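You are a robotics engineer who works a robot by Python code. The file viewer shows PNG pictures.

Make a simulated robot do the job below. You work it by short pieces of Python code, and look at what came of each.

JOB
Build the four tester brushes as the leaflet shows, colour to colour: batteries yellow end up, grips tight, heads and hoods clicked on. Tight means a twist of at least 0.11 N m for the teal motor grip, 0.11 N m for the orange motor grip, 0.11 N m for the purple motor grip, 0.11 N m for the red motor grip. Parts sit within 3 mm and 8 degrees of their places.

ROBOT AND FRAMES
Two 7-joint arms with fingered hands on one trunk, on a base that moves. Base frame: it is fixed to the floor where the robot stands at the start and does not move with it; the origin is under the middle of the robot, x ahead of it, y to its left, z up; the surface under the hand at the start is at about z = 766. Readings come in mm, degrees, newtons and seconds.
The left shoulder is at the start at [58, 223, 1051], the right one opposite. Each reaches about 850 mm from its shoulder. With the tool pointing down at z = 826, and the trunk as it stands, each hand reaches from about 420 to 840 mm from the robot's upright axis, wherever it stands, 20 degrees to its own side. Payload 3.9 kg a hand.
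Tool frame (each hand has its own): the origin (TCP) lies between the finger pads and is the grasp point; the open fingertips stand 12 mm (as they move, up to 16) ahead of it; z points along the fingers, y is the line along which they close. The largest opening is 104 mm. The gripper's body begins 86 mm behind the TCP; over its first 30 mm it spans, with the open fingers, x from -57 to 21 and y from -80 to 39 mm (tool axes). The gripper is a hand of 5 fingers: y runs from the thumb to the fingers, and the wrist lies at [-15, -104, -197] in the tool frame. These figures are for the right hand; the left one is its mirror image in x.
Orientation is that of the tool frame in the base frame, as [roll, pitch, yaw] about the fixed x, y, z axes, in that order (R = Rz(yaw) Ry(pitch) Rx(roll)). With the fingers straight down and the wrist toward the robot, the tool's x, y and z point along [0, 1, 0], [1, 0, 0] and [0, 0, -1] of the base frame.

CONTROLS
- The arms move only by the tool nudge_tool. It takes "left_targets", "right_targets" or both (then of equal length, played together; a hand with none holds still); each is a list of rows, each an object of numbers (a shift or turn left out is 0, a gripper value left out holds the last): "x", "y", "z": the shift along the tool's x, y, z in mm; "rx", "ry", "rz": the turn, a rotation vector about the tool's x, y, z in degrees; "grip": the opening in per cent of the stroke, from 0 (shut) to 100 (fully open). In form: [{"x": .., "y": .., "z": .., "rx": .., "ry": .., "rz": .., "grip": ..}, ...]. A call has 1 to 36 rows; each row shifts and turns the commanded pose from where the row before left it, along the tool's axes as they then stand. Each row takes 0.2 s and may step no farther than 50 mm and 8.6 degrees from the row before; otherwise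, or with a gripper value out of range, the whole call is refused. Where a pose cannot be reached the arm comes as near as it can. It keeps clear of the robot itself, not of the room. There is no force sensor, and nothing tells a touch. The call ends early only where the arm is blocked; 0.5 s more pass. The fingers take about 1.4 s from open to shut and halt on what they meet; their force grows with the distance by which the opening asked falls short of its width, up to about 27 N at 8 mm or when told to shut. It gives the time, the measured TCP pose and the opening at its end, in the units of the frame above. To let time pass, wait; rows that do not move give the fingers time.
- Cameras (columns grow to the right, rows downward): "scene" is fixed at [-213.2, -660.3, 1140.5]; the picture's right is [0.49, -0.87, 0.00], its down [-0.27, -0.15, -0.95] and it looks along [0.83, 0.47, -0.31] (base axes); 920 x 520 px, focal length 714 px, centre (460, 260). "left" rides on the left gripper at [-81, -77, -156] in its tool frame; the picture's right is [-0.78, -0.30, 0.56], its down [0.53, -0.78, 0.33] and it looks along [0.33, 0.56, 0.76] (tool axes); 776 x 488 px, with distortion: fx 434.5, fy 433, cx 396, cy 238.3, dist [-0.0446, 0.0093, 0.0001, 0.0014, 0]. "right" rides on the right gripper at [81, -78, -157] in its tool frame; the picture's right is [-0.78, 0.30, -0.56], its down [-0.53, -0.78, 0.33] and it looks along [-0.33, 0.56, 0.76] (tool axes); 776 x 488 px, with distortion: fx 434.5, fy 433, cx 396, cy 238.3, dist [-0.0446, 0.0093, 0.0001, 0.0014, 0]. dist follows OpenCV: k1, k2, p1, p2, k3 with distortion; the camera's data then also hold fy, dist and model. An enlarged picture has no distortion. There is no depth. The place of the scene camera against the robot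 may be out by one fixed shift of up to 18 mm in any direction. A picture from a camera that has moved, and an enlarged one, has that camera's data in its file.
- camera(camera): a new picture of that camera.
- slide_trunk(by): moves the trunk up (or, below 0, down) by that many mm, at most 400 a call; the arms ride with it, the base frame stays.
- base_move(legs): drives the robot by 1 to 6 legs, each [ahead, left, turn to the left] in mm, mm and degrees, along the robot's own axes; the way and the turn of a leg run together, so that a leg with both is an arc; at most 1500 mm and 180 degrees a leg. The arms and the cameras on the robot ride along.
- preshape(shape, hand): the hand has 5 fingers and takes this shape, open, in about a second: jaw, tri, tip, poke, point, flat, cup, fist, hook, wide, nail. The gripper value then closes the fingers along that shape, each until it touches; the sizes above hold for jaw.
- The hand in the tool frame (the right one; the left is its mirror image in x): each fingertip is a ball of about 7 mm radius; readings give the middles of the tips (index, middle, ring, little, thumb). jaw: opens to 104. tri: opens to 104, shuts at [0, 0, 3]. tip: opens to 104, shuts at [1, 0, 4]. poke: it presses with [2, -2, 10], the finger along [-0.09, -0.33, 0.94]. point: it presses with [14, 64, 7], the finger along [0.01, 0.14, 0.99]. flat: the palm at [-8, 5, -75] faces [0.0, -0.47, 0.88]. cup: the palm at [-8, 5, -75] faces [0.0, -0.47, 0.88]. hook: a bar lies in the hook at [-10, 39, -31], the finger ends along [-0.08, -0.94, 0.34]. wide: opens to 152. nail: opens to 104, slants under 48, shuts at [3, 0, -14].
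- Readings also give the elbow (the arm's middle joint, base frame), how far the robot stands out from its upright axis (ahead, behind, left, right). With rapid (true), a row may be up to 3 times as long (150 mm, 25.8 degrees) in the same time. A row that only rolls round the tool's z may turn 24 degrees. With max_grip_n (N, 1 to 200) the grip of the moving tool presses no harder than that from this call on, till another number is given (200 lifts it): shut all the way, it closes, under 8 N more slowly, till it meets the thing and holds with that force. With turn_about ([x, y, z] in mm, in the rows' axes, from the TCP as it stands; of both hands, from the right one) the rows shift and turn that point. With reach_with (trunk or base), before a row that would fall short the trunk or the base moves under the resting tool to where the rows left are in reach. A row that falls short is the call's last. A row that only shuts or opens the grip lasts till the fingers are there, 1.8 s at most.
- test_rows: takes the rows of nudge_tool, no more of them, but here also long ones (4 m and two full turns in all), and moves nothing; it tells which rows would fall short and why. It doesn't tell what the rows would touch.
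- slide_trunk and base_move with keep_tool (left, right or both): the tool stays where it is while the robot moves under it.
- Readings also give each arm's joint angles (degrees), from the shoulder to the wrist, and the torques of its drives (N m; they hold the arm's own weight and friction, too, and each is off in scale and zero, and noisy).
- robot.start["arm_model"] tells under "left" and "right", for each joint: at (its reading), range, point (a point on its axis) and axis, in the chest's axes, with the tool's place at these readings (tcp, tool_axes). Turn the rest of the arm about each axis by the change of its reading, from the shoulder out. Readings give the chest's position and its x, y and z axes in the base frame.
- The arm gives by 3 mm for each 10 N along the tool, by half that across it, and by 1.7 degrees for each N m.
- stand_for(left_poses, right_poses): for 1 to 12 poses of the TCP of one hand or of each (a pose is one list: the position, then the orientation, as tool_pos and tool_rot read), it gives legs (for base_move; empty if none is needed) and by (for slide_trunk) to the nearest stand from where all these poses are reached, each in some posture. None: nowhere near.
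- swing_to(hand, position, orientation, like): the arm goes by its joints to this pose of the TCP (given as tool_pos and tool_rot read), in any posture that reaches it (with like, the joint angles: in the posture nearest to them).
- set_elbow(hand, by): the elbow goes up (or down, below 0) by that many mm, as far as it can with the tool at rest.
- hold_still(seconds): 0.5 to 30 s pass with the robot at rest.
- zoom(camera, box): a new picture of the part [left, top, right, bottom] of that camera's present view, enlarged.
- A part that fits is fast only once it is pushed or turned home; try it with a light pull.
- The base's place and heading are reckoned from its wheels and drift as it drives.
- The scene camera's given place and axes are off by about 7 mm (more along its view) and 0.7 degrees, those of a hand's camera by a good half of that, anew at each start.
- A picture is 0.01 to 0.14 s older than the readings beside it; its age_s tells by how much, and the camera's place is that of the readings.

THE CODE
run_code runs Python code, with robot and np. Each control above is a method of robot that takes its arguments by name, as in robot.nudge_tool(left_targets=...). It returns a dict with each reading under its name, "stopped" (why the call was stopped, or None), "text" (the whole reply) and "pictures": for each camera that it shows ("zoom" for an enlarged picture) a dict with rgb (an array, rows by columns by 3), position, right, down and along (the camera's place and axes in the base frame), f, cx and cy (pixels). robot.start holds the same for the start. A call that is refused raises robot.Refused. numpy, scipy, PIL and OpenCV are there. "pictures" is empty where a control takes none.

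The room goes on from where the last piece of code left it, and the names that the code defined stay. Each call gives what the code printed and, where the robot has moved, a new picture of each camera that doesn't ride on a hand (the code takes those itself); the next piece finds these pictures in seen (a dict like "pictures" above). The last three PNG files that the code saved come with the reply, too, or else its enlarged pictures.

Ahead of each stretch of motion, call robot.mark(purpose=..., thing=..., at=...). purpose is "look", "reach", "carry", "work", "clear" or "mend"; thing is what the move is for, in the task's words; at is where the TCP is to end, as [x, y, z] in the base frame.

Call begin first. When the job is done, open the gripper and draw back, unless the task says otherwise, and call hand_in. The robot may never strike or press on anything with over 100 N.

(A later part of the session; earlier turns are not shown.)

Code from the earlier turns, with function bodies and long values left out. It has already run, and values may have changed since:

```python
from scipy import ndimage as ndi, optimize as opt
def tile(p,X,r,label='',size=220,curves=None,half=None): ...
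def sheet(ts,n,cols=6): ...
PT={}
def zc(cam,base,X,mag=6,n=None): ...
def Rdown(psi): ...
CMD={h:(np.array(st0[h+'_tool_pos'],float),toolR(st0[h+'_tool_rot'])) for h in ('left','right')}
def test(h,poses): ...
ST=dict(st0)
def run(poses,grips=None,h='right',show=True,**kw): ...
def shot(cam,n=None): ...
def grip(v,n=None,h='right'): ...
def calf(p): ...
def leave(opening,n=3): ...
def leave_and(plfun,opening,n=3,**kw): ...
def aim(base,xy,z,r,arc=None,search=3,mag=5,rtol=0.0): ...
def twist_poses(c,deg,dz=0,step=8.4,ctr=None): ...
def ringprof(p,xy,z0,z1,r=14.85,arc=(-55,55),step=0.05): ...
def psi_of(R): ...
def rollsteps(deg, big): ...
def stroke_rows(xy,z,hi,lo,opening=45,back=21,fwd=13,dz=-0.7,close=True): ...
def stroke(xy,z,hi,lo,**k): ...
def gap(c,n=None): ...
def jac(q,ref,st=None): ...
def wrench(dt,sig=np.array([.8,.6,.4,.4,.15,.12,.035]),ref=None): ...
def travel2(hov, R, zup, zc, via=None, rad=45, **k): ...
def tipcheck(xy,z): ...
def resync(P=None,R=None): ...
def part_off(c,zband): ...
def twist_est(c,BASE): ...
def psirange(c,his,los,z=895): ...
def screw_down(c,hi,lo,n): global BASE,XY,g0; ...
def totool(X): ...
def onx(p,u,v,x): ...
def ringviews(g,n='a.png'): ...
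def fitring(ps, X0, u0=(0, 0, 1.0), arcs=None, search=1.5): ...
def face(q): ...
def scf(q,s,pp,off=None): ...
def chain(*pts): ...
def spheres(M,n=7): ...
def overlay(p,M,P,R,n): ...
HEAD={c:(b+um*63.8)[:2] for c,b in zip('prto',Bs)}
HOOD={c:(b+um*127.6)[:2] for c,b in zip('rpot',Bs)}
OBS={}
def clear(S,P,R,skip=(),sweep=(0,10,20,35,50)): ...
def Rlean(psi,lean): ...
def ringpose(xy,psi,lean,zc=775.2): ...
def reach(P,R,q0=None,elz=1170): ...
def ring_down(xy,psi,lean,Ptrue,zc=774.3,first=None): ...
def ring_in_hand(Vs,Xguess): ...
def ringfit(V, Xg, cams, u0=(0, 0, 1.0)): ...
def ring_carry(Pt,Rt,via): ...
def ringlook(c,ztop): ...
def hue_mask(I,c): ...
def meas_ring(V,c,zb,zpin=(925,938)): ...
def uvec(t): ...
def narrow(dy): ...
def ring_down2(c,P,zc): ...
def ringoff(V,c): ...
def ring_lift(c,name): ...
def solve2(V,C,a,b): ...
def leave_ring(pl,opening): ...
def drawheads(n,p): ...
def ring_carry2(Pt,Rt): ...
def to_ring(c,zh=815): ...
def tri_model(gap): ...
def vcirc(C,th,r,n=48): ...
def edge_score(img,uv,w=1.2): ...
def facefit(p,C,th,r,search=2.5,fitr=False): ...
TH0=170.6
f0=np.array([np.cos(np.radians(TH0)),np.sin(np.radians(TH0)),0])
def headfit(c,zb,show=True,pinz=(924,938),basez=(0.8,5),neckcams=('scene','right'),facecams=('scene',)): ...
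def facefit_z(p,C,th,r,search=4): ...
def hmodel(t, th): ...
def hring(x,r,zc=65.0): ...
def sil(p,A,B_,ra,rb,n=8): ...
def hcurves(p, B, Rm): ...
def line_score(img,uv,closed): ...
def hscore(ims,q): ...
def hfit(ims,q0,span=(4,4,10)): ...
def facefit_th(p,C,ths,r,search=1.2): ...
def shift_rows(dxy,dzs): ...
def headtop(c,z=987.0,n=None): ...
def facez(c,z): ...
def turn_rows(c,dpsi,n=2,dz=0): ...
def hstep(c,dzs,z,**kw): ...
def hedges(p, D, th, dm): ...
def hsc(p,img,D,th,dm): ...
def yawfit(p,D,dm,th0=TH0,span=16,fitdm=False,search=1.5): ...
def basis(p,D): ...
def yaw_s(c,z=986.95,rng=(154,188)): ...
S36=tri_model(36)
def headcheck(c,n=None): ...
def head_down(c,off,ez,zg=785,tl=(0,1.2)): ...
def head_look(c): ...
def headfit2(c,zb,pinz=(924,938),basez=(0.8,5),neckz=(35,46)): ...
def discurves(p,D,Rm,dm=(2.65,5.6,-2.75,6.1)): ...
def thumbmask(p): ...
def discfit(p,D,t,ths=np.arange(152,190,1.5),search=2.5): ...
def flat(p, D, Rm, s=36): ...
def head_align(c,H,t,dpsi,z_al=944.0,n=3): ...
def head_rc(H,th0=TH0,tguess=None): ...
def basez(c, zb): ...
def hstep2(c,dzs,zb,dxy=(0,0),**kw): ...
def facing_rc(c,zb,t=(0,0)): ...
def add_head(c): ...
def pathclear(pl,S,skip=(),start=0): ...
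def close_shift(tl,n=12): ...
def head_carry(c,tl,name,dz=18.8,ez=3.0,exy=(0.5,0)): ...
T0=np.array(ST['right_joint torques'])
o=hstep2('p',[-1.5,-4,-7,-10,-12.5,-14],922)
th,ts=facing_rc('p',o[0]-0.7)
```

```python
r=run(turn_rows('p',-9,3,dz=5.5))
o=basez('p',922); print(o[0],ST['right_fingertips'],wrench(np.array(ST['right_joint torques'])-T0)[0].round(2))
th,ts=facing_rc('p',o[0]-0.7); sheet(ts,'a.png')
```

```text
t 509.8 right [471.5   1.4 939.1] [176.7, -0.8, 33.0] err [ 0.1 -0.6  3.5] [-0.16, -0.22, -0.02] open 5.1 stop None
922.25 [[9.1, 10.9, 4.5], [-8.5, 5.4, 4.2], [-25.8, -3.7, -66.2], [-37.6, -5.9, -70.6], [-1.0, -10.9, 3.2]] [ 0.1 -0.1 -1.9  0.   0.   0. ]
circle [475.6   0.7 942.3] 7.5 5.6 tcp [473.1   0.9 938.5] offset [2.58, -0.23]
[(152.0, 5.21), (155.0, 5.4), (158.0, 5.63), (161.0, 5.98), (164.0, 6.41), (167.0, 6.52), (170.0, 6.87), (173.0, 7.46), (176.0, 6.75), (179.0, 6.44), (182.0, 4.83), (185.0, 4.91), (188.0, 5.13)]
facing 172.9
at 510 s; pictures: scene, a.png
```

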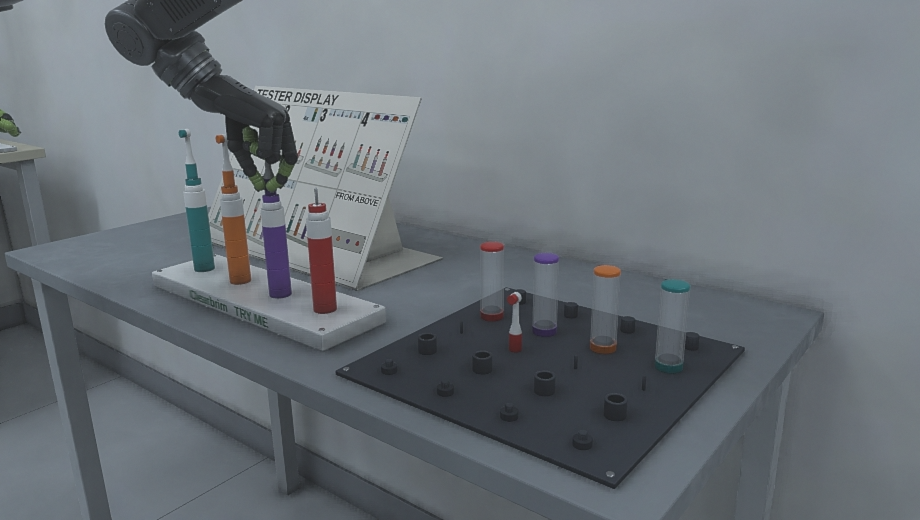

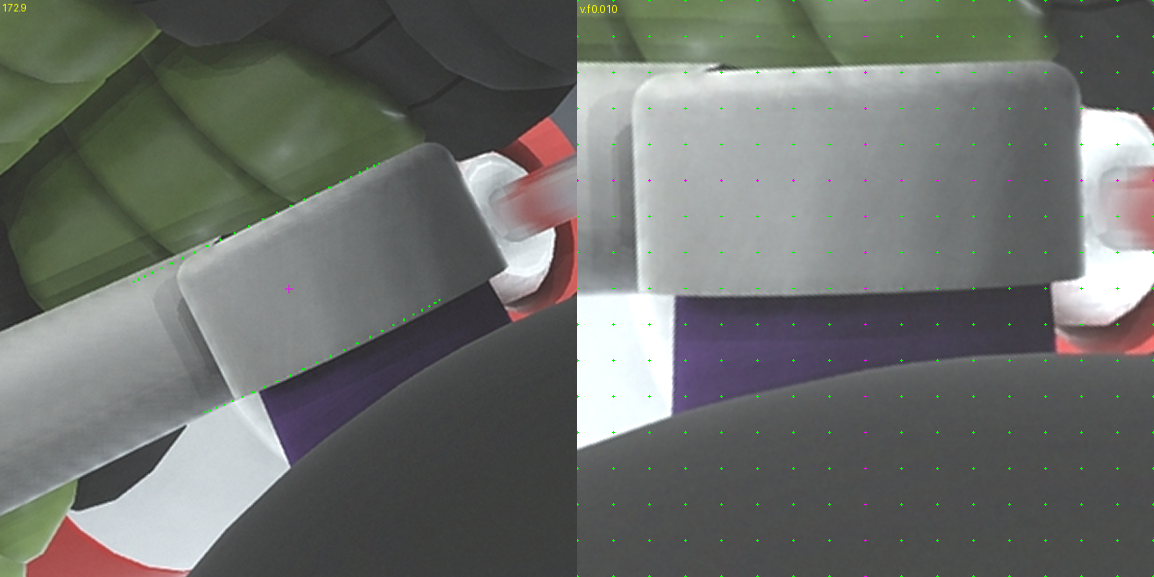

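```python
o=hstep2('p',[2.5,4.7],922)
th,ts=facing_rc('p',o[0]-0.7); sheet([o[1].resize((577,577))]+ts,'a.png')
```

```text
cmd 940.3 err [-1.3, -0.6, 0.4] zb 922.35 w [-0.72, -0.26, 4.4, 0.03, -0.0, -0.0] [[9.1, 10.9, 4.5], [-8.5, 5.4, 4.2]] [0.7, -10.9, 3.0]
circle [475.    2.  942.8] 7.5 5.4 tcp [472.1   2.  940.6] offset [2.92, 0.0]
[(152.0, 4.83), (155.0, 4.96), (158.0, 5.6), (161.0, 5.76), (164.0, 5.99), (167.0, 6.14), (170.0, 7.04), (173.0, 6.56), (176.0, 5.99), (179.0, 5.2), (182.0, 4.7), (185.0, 5.21), (188.0, 5.56)]
facing 170.5
at 511 s; pictures: scene, a.png
```

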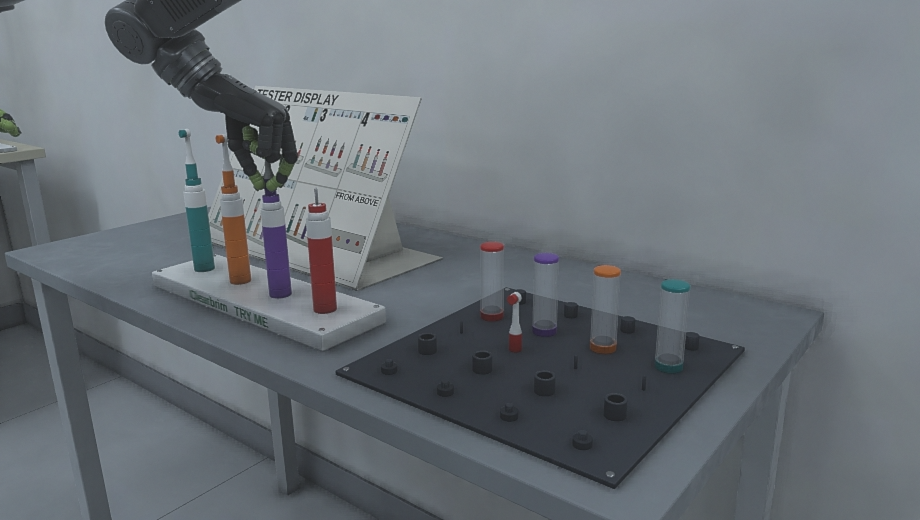

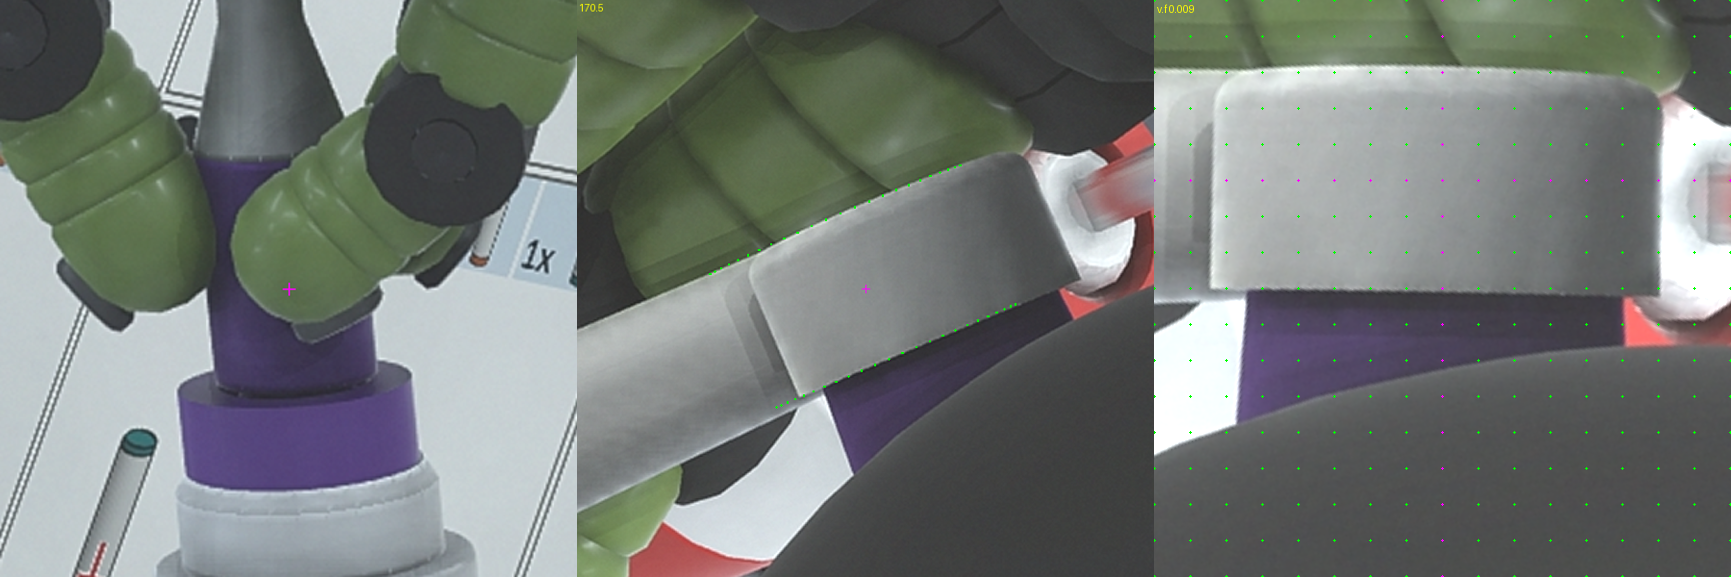

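```python
add_head('p')
R=Rdown(-54); hov=np.r_[HEAD['r']+[0.5,1.5],856]
pl=travel2(hov,R,1012,935,via=(485,-170,1000))
c_=pathclear(pl,S36,start=0); print(len(pl),c_,pathclear(pl,S36,start=3))
assert c_[0]>4
robot.mark(purpose='reach',thing='red head',at=[float(HEAD['r'][0]),float(HEAD['r'][1]),785])
r=leave_and(pl,37,n=3)
ts=headcheck('p','b.png')
Rb=shot('right')
off,t_,Pc=aim(Rb,HEAD['r'],787,7.5,arc=(-100,100),search=4,mag=5)
sheet([t_],'a.png')
```

```text
14 (4.9, 'brush_p', [472.0, -1.0, 999.0]) (12.7, 'brush_p', [473.0, -14.0, 1019.0])
t 515.8 right [ 499.6 -335.1  859.2] [179.8, 0.0, 35.5] err [ 2.2 -1.7  3.2] [-0.16, -0.12, -0.5] open 37.6 stop None
scene ellipse 167.2 lateral 167.4 z 986.58 neck -0.13
left ellipse 170.8 lateral 171.2 z 985.51 neck -0.9
p facing 169.5 len 9.74
circle [ 497.7 -336.5  787. ] 7.5 8.0 tcp [ 498.9 -336.4  859.1] offset [-1.25, -0.16]
at 516 s; pictures: scene, b.png, a.png
```

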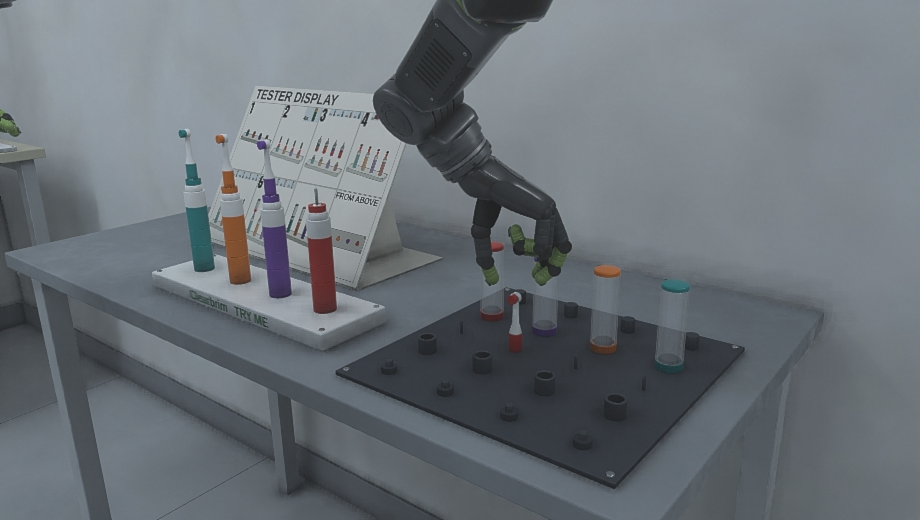

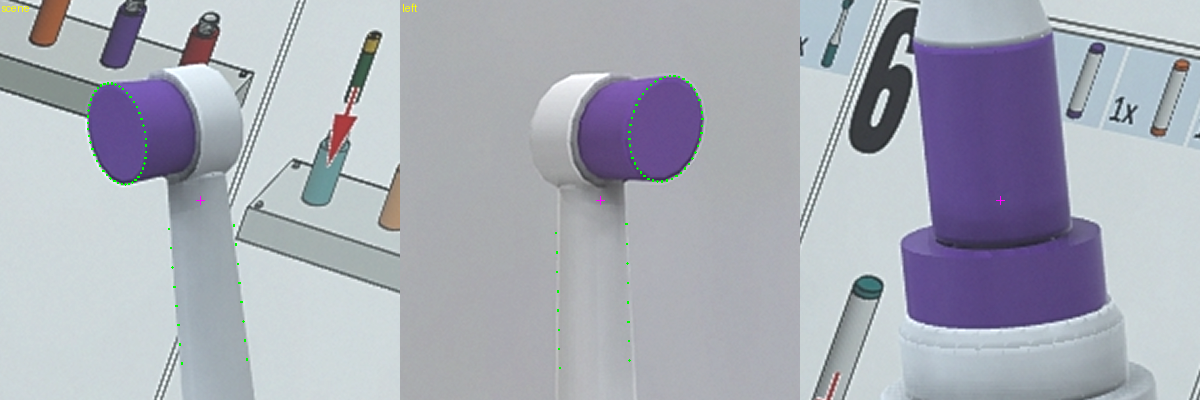

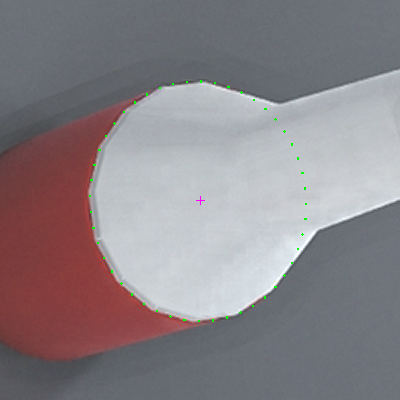

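```python
r=head_down('r',off,3.0,zg=785.3,tl=(-0.9,0.2))
tl,Pc=head_look('r')
```

```text
t 517.4 right [ 494.  -335.5  785.7] [179.7, 0.0, 35.7] err [-2.8 -2.6  3.4] [-0.24, -0.18, -0.3] open 33.9 stop None
circle [ 495.7 -338.3  787. ] 7.5 7.4 tcp [ 495.3 -336.3  784.3] offset [0.42, -2.03]
in tool [-0.8  1.9] [[9.4, 23.1, 4.2], [-8.9, 23.6, 4.3], [-25.1, -7.2, -54.8], [-36.7, -7.6, -62.2], [0.0, -24.5, 2.5]]
at 517 s; pictures: scene, a.png
```

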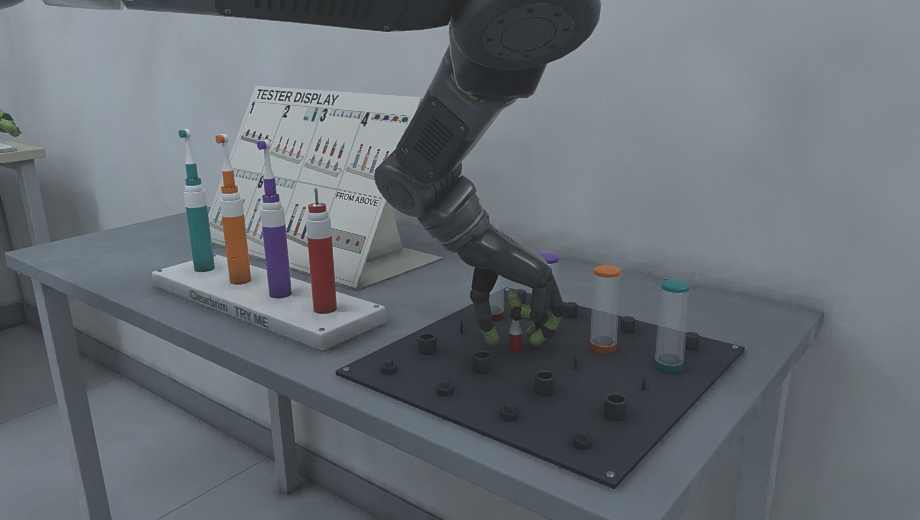

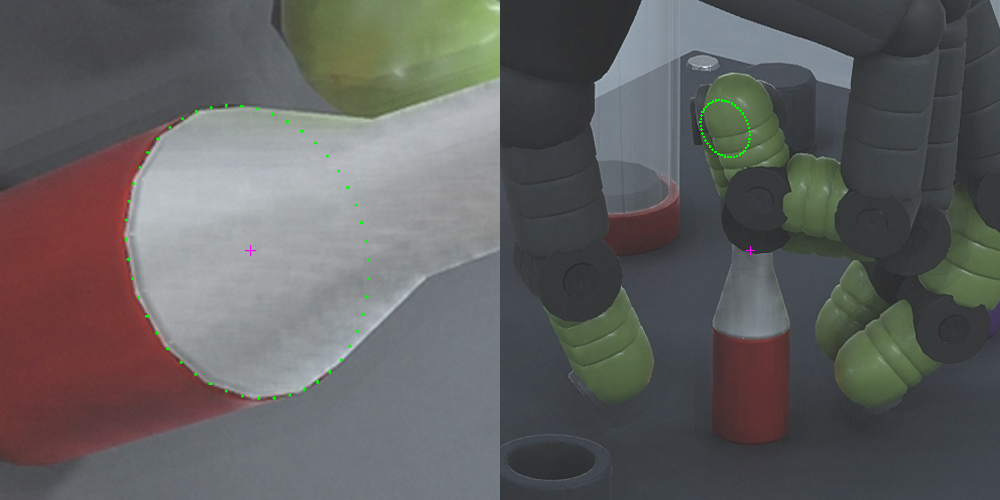

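```python
r=grip(0,12)
tl,Pc=head_look('r')
```

```text
t 520.2 right [ 494.1 -335.8  785.6] [179.7, -0.1, 35.7] err [-2.7 -2.9  3.3] [-0.18, -0.26, -0.3] open 7.0 stop None
[[9.5, 11.1, 3.3], [-9.5, 7.9, 4.8], [-25.0, -4.6, -64.8], [-37.4, -4.4, -69.6], [0.2, -11.0, 2.1]]
circle [ 496.5 -337.8  787. ] 7.5 6.6 tcp [ 495.3 -336.5  784.2] offset [1.21, -1.29]
in tool [0.2 1.8] [[9.5, 11.1, 3.3], [-9.5, 7.9, 4.8], [-25.0, -4.6, -64.8], [-37.4, -4.4, -69.6], [0.2, -11.0, 2.1]]
at 520 s; pictures: scene, a.png
```

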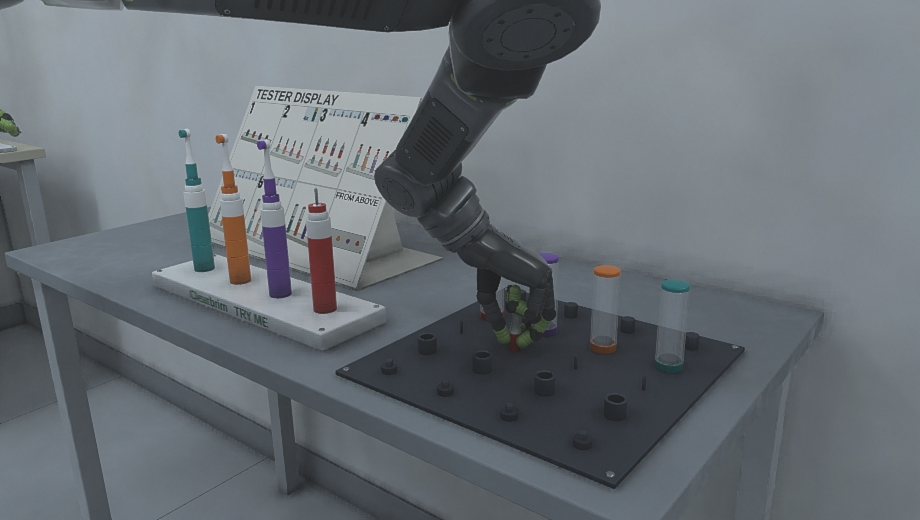

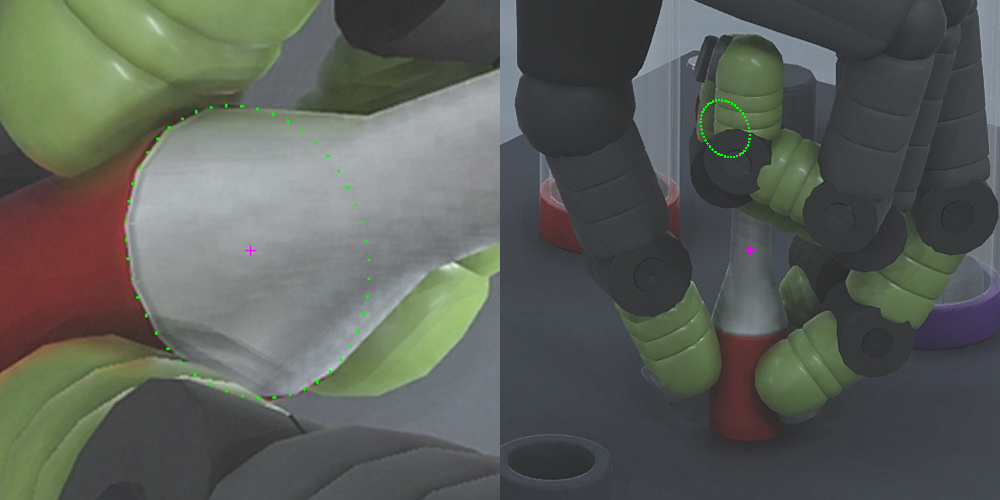

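```python
r=head_carry('r',(0.5,0.6),'red head',ez=2.3)
print(ST['right_fingertips'])
H=headfit2('r',946.5,basez=(0.6,3.5)); sheet(H['ts'],'a.png')
tt,th=head_rc(H)
```

```text
13 [[497.0, -333.0, 791.0], [497.0, -333.0, 814.0], [497.0, -333.0, 850.0], [497.0, -333.0, 893.0], [496.0, -330.0, 936.0], [493.0, -307.0, 971.0], [486.0, -267.0, 984.0], [480.0, -224.0, 984.0], [473.0, -181.0, 984.0], [466.0, -139.0, 984.0], [461.0, -103.0, 984.0], [458.0, -87.0, 972.0], [458.0, -86.0, 964.0]]
t 523.3 right [458.5 -84.4 966.2] [179.7, -0.1, 35.7] err [0.5 1.2 2.7] [-0.18, -0.26, -0.3] open 5.6 stop None
[[8.8, 10.6, 4.4], [-8.2, 8.0, 4.2], [-24.8, -3.7, -66.1], [-37.4, -4.4, -69.6], [-0.2, -11.1, 2.5]]
scene ref [-0.05, 0.0, 1.95] base [-0.9, 0.0, 7.4] zb 946.1
left ref [-1.2, 0.0, 1.95] base [-2.65, 0.0, 7.4] zb 945.1
offset base-pin [0.75, 1.77] scene tilt 2.91 e [ 0.7 -0.8  0. ]
circle [460.9 -87.7 965.8] 7.5 5.9 tcp [459.4 -85.2 964.6] offset [1.48, -2.46]
tilt [ 0.1 -3.8]
[(152.0, 5.1), (155.0, 4.58), (158.0, 4.23), (161.0, 4.15), (164.0, 4.04), (167.0, 3.88), (170.0, 3.74), (173.0, 3.91), (176.0, 3.8), (179.0, 3.94), (182.0, 3.49), (185.0, 2.94), (188.0, 2.99)]
facing 152.1
at 523 s; pictures: scene, a.png, b.png
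```

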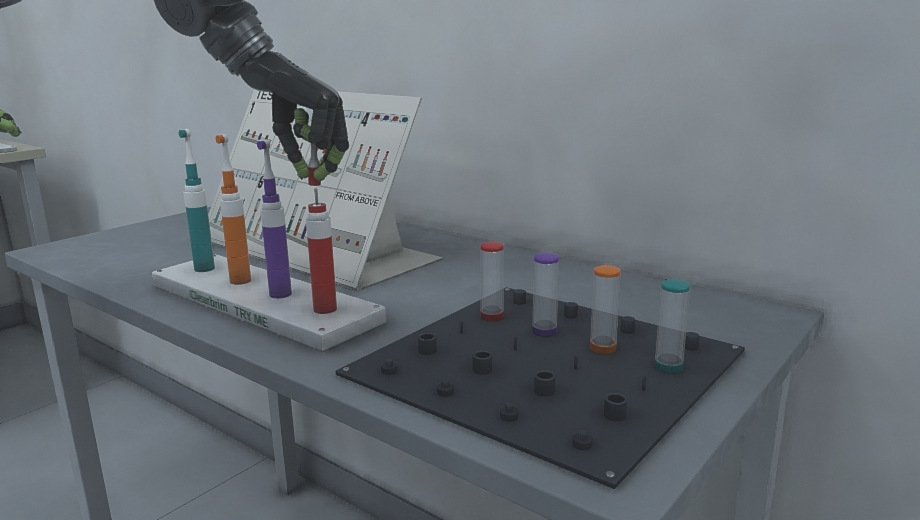

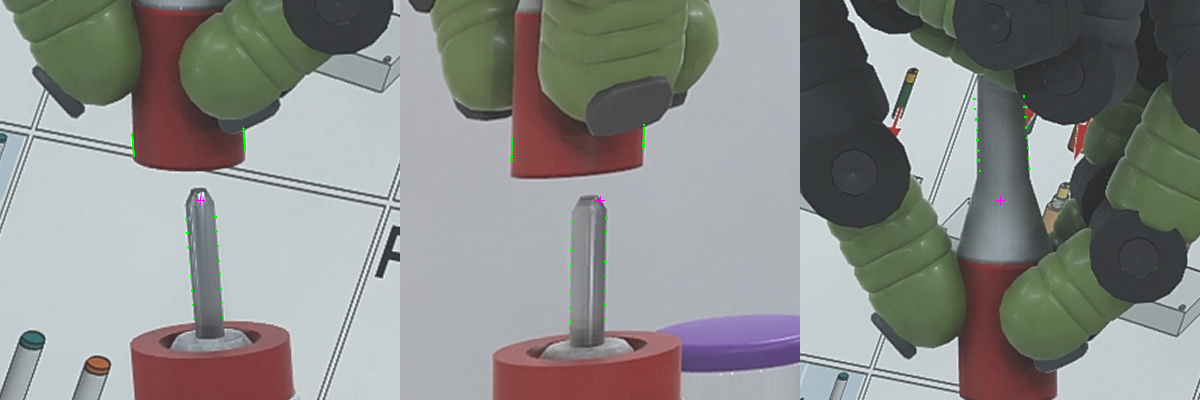

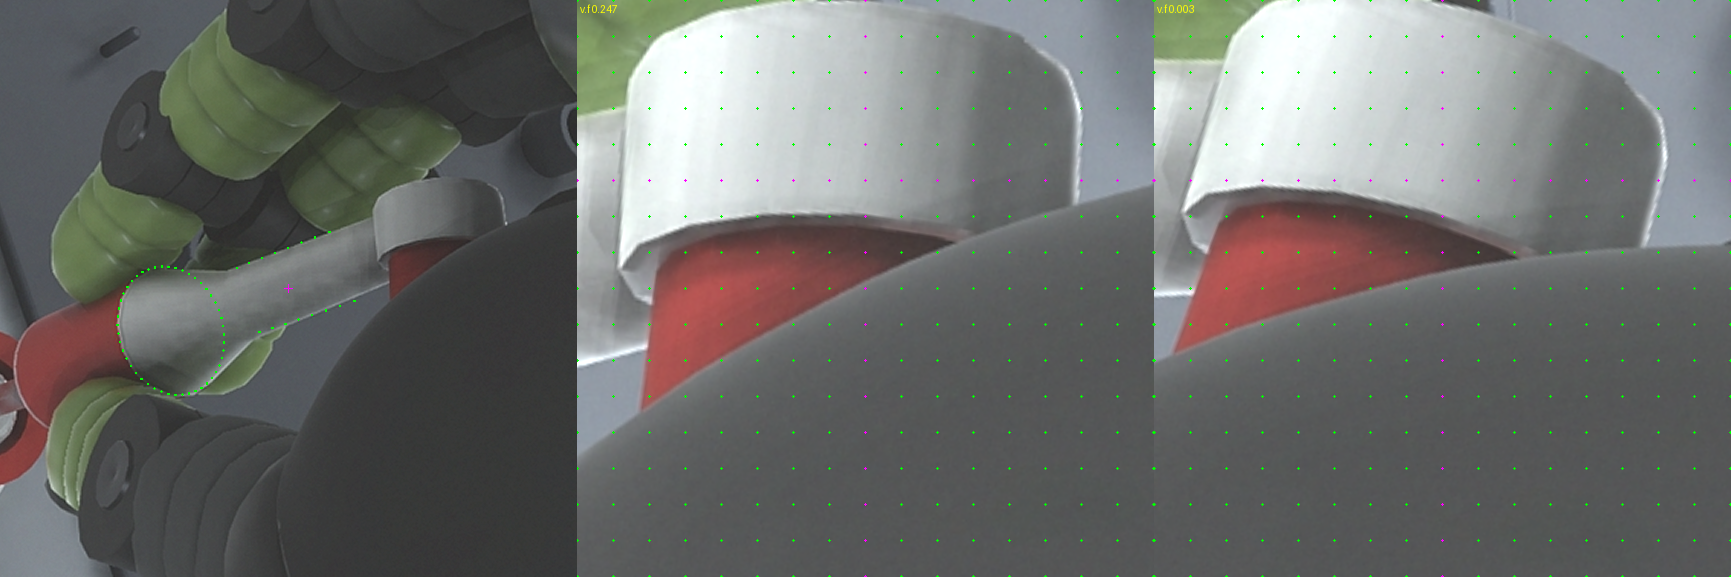

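```python
r=head_align('r',H,(1.1,-2.9),21,z_al=944.8,n=5)
print(ST['right_fingertips'])
H=headfit2('r',944.8,basez=(0.6,3.5)); sheet(H['ts'],'a.png')
tt,th=head_rc(H)
```

```text
t 525.3 right [457.3 -86.9 963.2] [177.2, 1.0, 56.7] err [-0.1  0.5  1. ] [-0.05, 0.26, -0.28] open 5.7 stop None
[[8.8, 10.6, 4.4], [-8.2, 8.0, 4.2], [-24.8, -3.7, -66.1], [-37.4, -4.4, -69.6], [-0.2, -11.1, 2.5]]
scene ref [-0.05, 0.0, 1.95] base [0.05, 0.0, 7.45] zb 944.5
left ref [-1.2, 0.0, 1.95] base [-0.78, 0.0, 7.4] zb 943.8
offset base-pin [-0.29, -0.38] scene tilt 0.67 e [ 0.7 -0.8  0. ]
circle [460.1 -87.7 966.2] 7.5 5.8 tcp [458.3 -87.2 963.6] offset [1.79, -0.56]
tilt [ 0.3 -0.7]
[(152.0, 5.37), (155.0, 5.93), (158.0, 6.96), (161.0, 7.75), (164.0, 7.43), (167.0, 6.4), (170.0, 5.67), (173.0, 5.46), (176.0, 5.39), (179.0, 5.45), (182.0, 5.45), (185.0, 4.75), (188.0, 4.4)]
facing 161.6
at 525 s; pictures: scene, a.png, b.png
```

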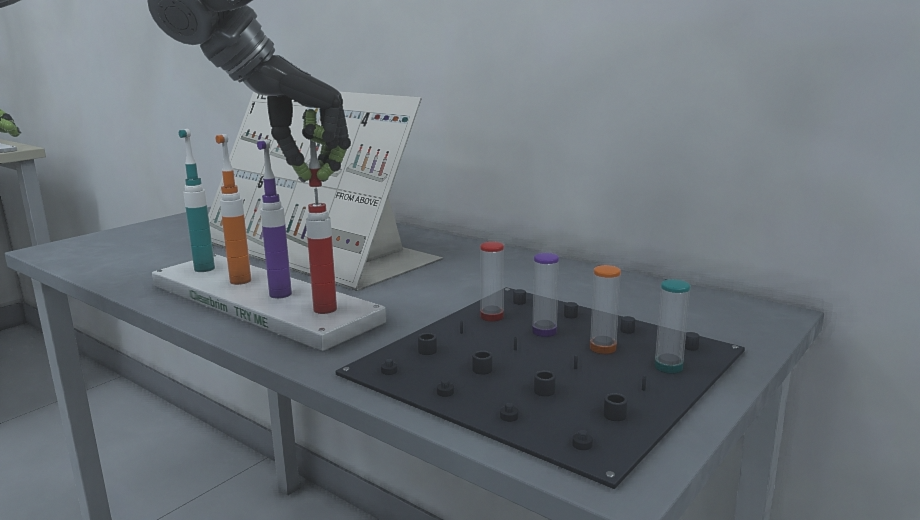

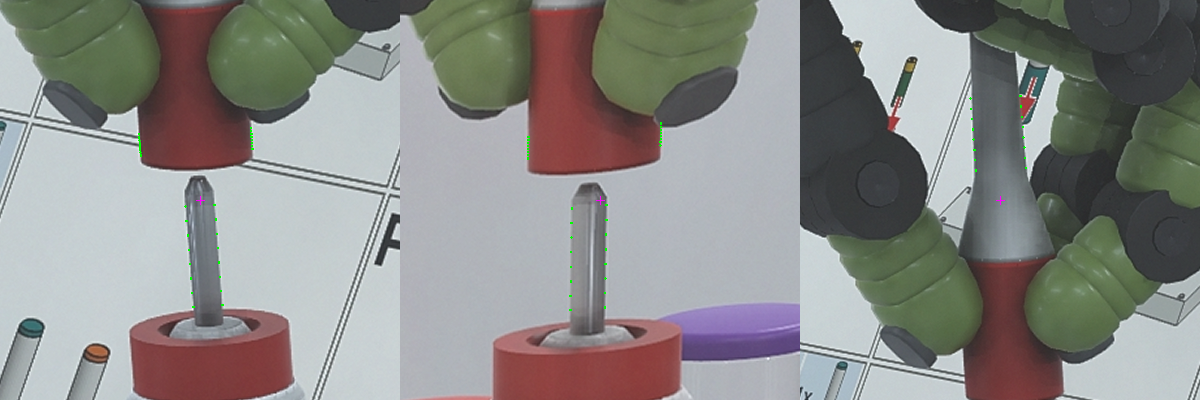

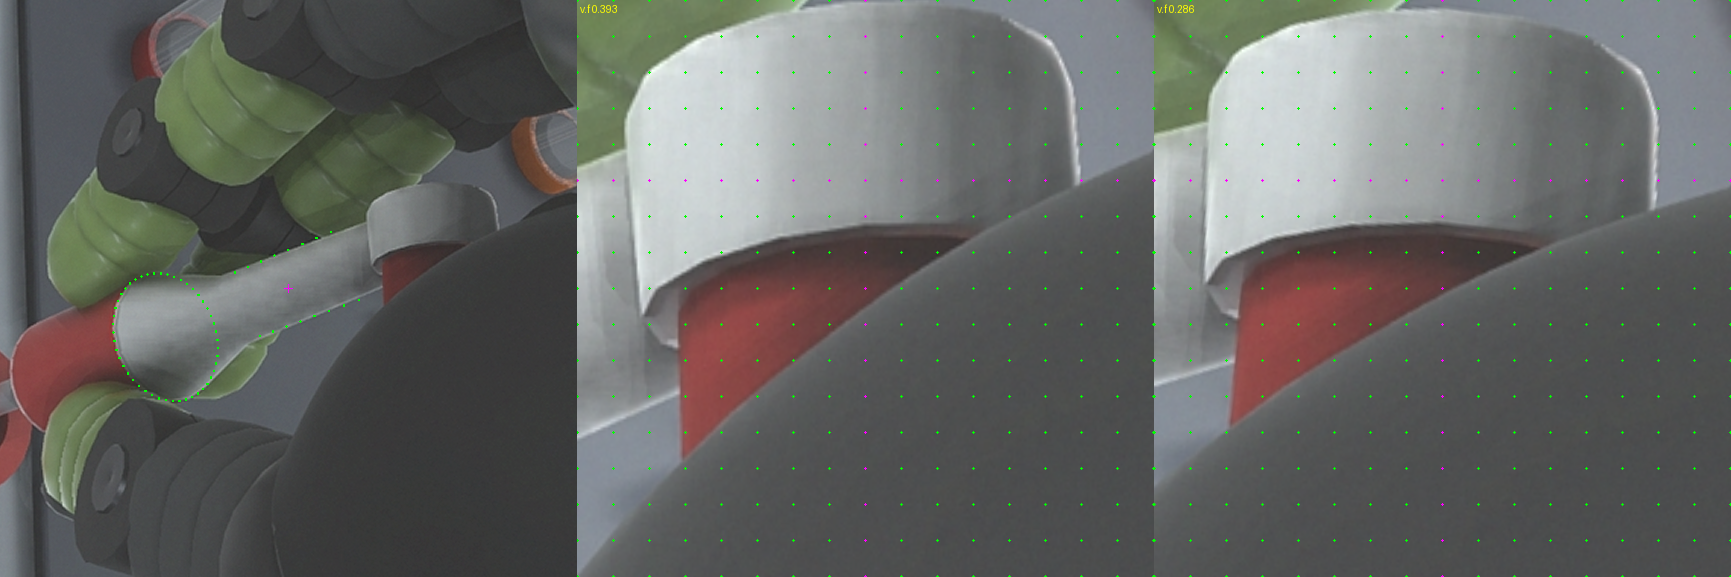

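```python
T0=np.array(ST['right_joint torques']); print(CMD['right'][0])
robot.mark(purpose='work',thing='red head',at=[458,-86,940])
o=hstep2('r',[-1.0,-2.5,-4.5,-8,-12,-15.5,-17.2],929,dxy=(0.3,0.3))
def skew(im,s=36):
    I=ndi.gaussian_filter(np.array(im).astype(float),(2,1,0)); out=[]
    for x0 in (1.8*s,14.2*s):
        best=None; rows=np.arange(int(3.6*s),int(6.6*s)) if x0<5*s else np.arange(int(3.6*s),int(5.6*s)); G=np.linalg.norm(np.gradient(I,axis=1),axis=-1)
        Q=np.array(np.meshgrid(np.arange(-1.6*s,1.6*s,.5),np.arange(-10,10.1,.25))).reshape(2,-1).T
        col=x0+Q[:,:1]+np.tan(np.radians(Q[:,1:]))*(rows-rows.mean()); v=np.sqrt(ndi.map_coordinates(G,[np.broadcast_to(rows,col.shape),col],order=1,mode='nearest')).mean(1); out.append(Q[v.argmax()].round(1).tolist())
    return out
th,ts=facing_rc('r',o[0]-0.7); print(skew(ts[1]))
Lb=shot('left'); pL=zc('left',Lb,np.r_[PT['cup_r'][:2],o[0]+62])
sheet([o[1].resize((577,577)),ts[1],tile(pL,np.r_[PT['cup_r'][:2],o[0]+62],14,size=577,curves=[vcirc(np.r_[PT['cup_r'][:2],o[0]+63.5]+9.5*f0,TH0,5.5)])],'a.png')
```

```text
[457.4 -87.4 962.2]
cmd 945.0 err [-0.2, 1.2, 3.1] zb 929.91 w [1.41, -0.11, -2.78, -0.03, 0.02, 0.02] [[7.8, 10.5, 4.6], [-8.8, 8.4, 4.6]] [-0.2, -11.1, 2.5]
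circle [460.5 -89.6 950.6] 7.5 5.7 tcp [458.9 -87.7 948.2] offset [1.54, -1.89]
[(152.0, 4.43), (155.0, 5.17), (158.0, 5.78), (161.0, 5.92), (164.0, 5.99), (167.0, 5.73), (170.0, 5.08), (173.0, 5.0), (176.0, 5.14), (179.0, 5.09), (182.0, 4.82), (185.0, 4.82), (188.0, 4.63)]
facing 162.9
[[44.9, -2.8], [41.9, 9.8]]
at 527 s; pictures: scene, a.png
```

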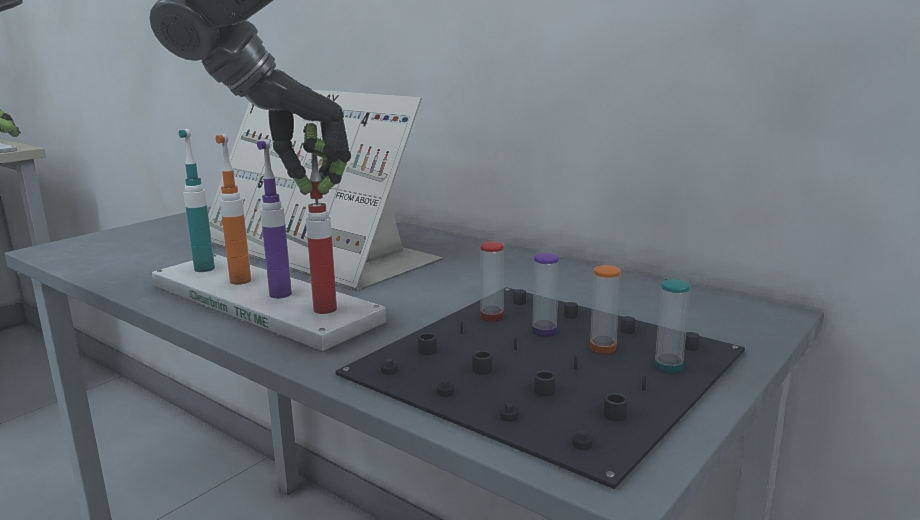

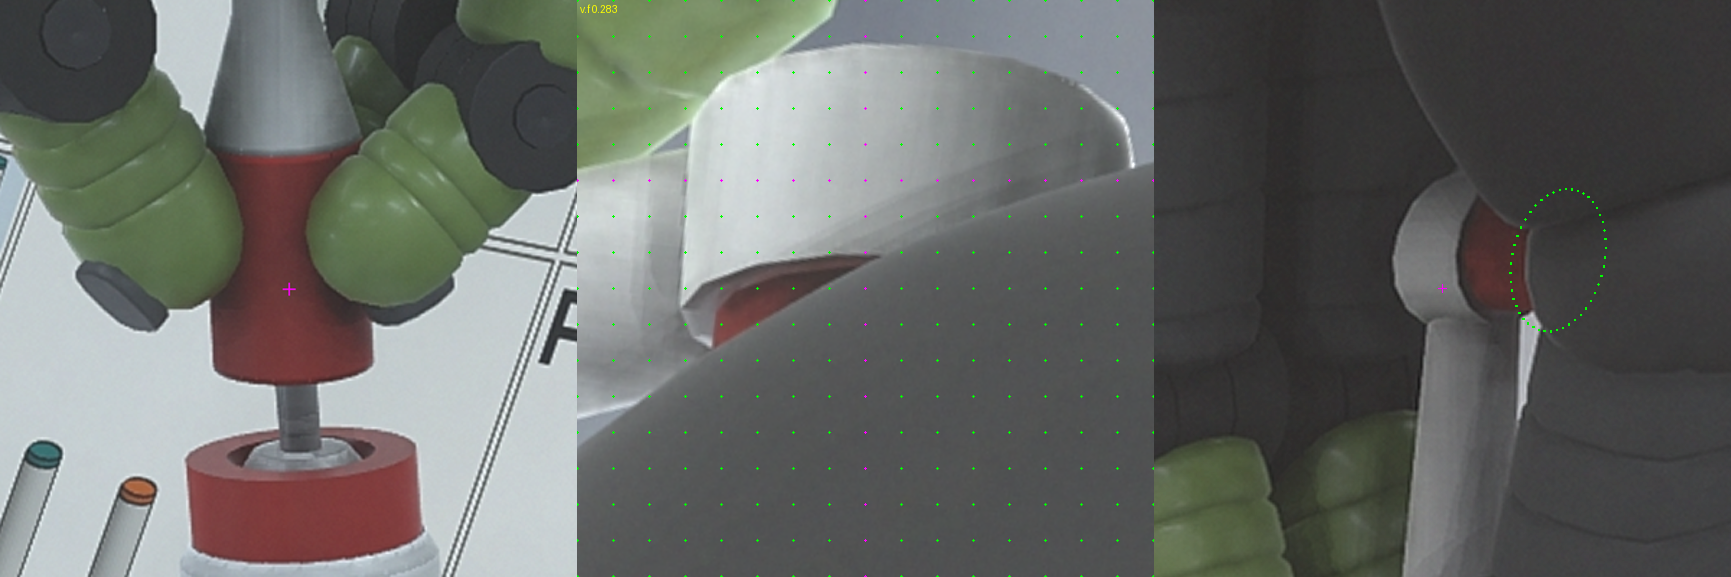

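```python
tr=turn_rows('r',2,1,dz=-1.5); P1,R1=tr[-1]
r=run(tr+[(P1+[0,0,dz],R1) for dz in (-2,-4.5,-7.5,-10.5,-12.5,-13.7)])
o=basez('r',922); print(o[0],ST['right_fingertips'],wrench(np.array(ST['right_joint torques'])-T0)[0].round(2))
th,ts=facing_rc('r',o[0]-0.7); print(skew(ts[1]))
Lb=shot('left'); pL=zc('left',Lb,np.r_[PT['cup_r'][:2],o[0]+62])
sheet([o[1].resize((577,577)),ts[1],tile(pL,np.r_[PT['cup_r'][:2],o[0]+62],14,size=577,curves=[vcirc(np.r_[PT['cup_r'][:2],o[0]+63.5]+9.5*f0,TH0,5.5)])],'a.png')
```

```text
t 528.9 right [457.1 -87.4 938.7] [176.6, 0.8, 58.8] err [-0.6 -0.3  8.9] [-0.2, -0.36, -0.17] open 5.2 stop None
922.07 [[7.5, 9.9, 3.2], [-7.8, 7.1, 4.4], [-24.8, -3.7, -66.1], [-37.4, -4.4, -69.6], [1.3, -11.7, 2.5]] [  1.2  -0.8 -13.5   0.   -0.1   0.1]
circle [459.4 -87.7 942.2] 7.5 5.8 tcp [457.9 -87.2 938.2] offset [1.53, -0.57]
[(152.0, 5.44), (155.0, 5.71), (158.0, 7.02), (161.0, 7.93), (164.0, 7.4), (167.0, 6.32), (170.0, 5.69), (173.0, 5.63), (176.0, 5.8), (179.0, 5.82), (182.0, 5.78), (185.0, 5.86), (188.0, 5.47)]
facing 161.5
[[4.9, -1.8], [2.4, -2.5]]
at 529 s; pictures: scene, a.png
```

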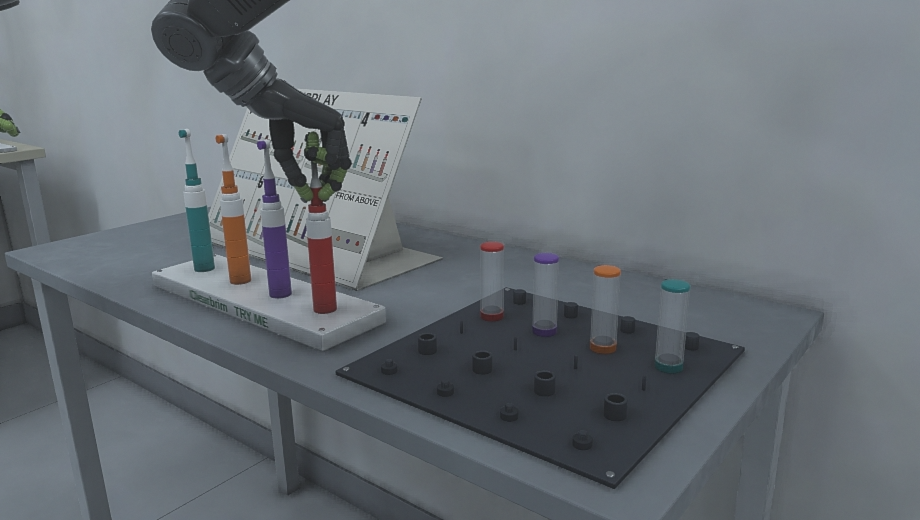

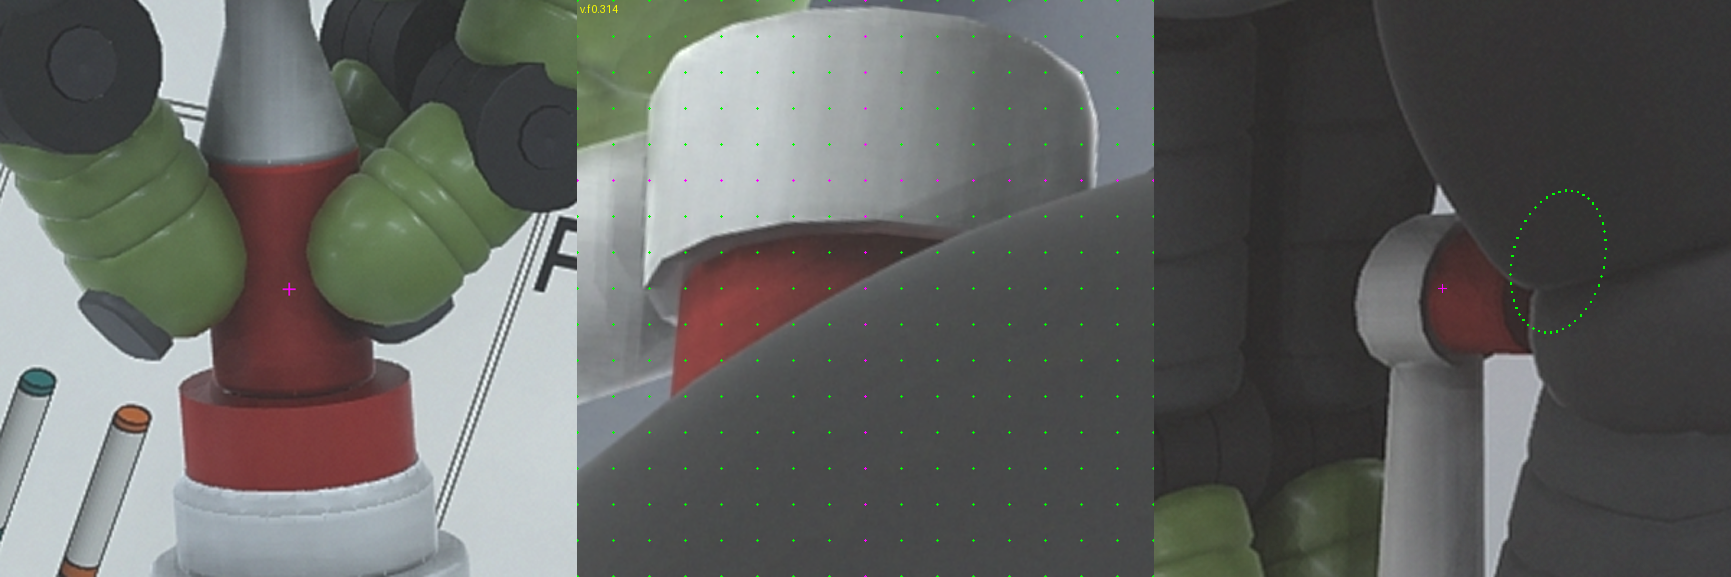

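```python
o=hstep2('r',[3.5,7.5,10.2],922)
th,ts=facing_rc('r',o[0]-0.7); print(skew(ts[1])); sheet([o[1].resize((577,577)),ts[1]],'a.png')
```

```text
cmd 940.0 err [-0.3, 0.4, 0.5] zb 922.17 w [0.03, -2.57, 3.68, 0.0, -0.03, 0.01] [[9.5, 9.1, 4.4], [-8.4, 8.0, 5.2]] [1.3, -11.7, 2.5]
circle [460.3 -87.8 943.1] 7.5 5.9 tcp [458.4 -87.2 940.9] offset [1.9, -0.7]
[(152.0, 5.38), (155.0, 5.98), (158.0, 7.35), (161.0, 7.85), (164.0, 7.11), (167.0, 5.99), (170.0, 5.51), (173.0, 5.49), (176.0, 5.6), (179.0, 5.61), (182.0, 5.6), (185.0, 5.4), (188.0, 4.98)]
facing 160.5
[[3.9, -2.0], [6.4, -1.5]]
at 530 s; pictures: scene, a.png
```

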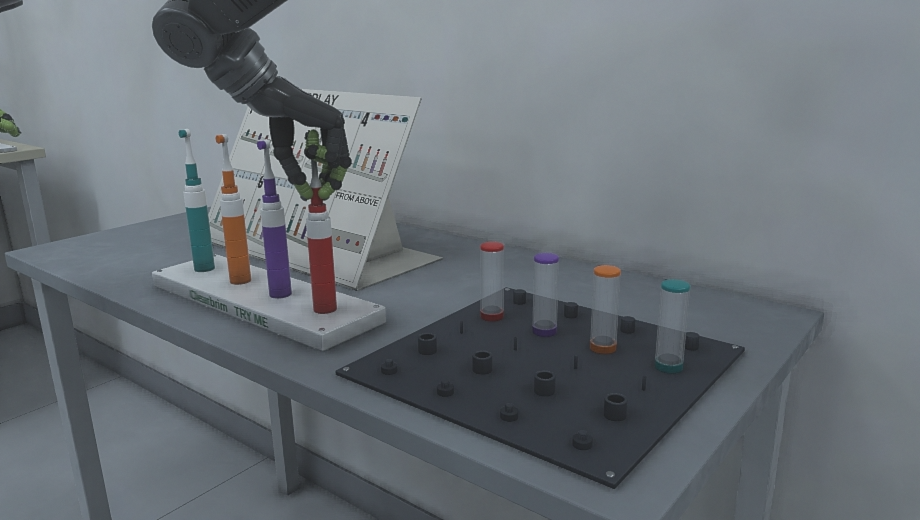

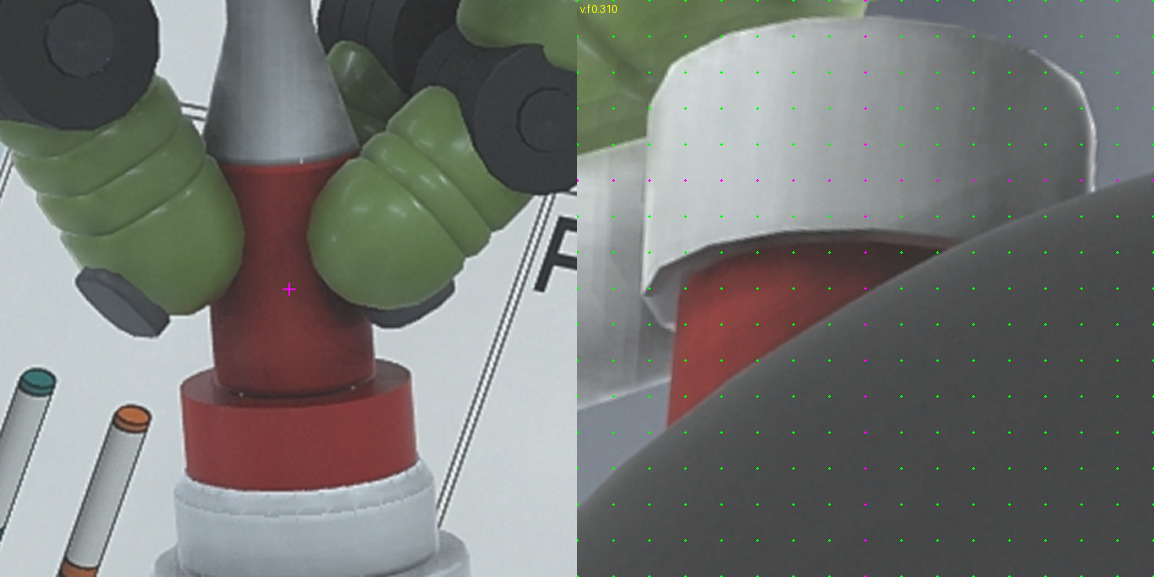

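```python
add_head('r')
S48=tri_model(48); SC=tri_model(27)
for zg in (850,845,840,835,830,825,820):
    R=Rdown(-35); P=np.r_[HOOD['t'],zg]
    oth=tuple(k for k in OBS if k!='hood_t')
    m=(np.abs(S48[:,2])>14)
    print(zg,'open',clear(S48,P,R,skip=oth),'closed upper',clear(SC[m],P,R,skip=oth,sweep=(0,)),'others',clear(S48,P,R,skip=('hood_t',)))
def reach(seq):
    t=test('right',seq)['text']; return 'ok' if 'every row' in t else t.split('\n')[0][:110]
up=[(CMD['right'][0]+[0,0,75],CMD['right'][1])]
for c in 'topr':
    for pp in (-45,-30,-15,0):
        print(c,'pick',pp,reach(up+[(np.r_[HOOD[c],900],Rdown(pp)),(np.r_[HOOD[c],833],Rdown(pp))]))
for c in 'tr':
    for pp in (-30,-15,0,15,30,45):
        C=PT['cup_'+c][:2]; print(c,'place',pp,reach(up+[(np.r_[C,1080],Rdown(pp)),(np.r_[C,962],Rdown(pp))]))
```

```text
850 open (7.3, 'hood_t') closed upper (5.9, 'hood_t') others (47.1, 'hood_o')
845 open (7.3, 'hood_t') closed upper (5.9, 'hood_t') others (46.7, 'hood_o')
840 open (7.3, 'hood_t') closed upper (5.9, 'hood_t') others (46.4, 'hood_o')
835 open (7.3, 'hood_t') closed upper (5.9, 'hood_t') others (46.0, 'hood_o')
830 open (5.0, 'hood_t') closed upper (5.0, 'hood_t') others (44.0, 'gpeg3')
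825 open (4.0, 'hood_t') closed upper (4.0, 'hood_t') others (39.4, 'gpeg3')
820 open (3.8, 'hood_t') closed upper (3.8, 'hood_t') others (35.0, 'gpeg3')
t pick -45 ok
t pick -30 ok
t pick -15 ok
t pick 0 ok
o pick -45 ok
o pick -30 ok
o pick -15 ok
o pick 0 ok
p pick -45 ok
p pick -30 ok
p pick -15 ok
p pick 0 ok
r pick -45 ok
r pick -30 ok
r pick -15 ok
r pick 0 ok
t place -30 right hand would fall short: row 2, 3 (row 2: joint 2 at its end (1 is at the shoulder); short by 8.0 mm and 0
t place -15 ok
t place 0 ok
t place 15 ok
t place 30 ok
t place 45 ok
r place -30 ok
r place -15 ok
r place 0 ok
r place 15 ok
r place 30 ok
r place 45 ok
at 530 s; pictures: scene
```

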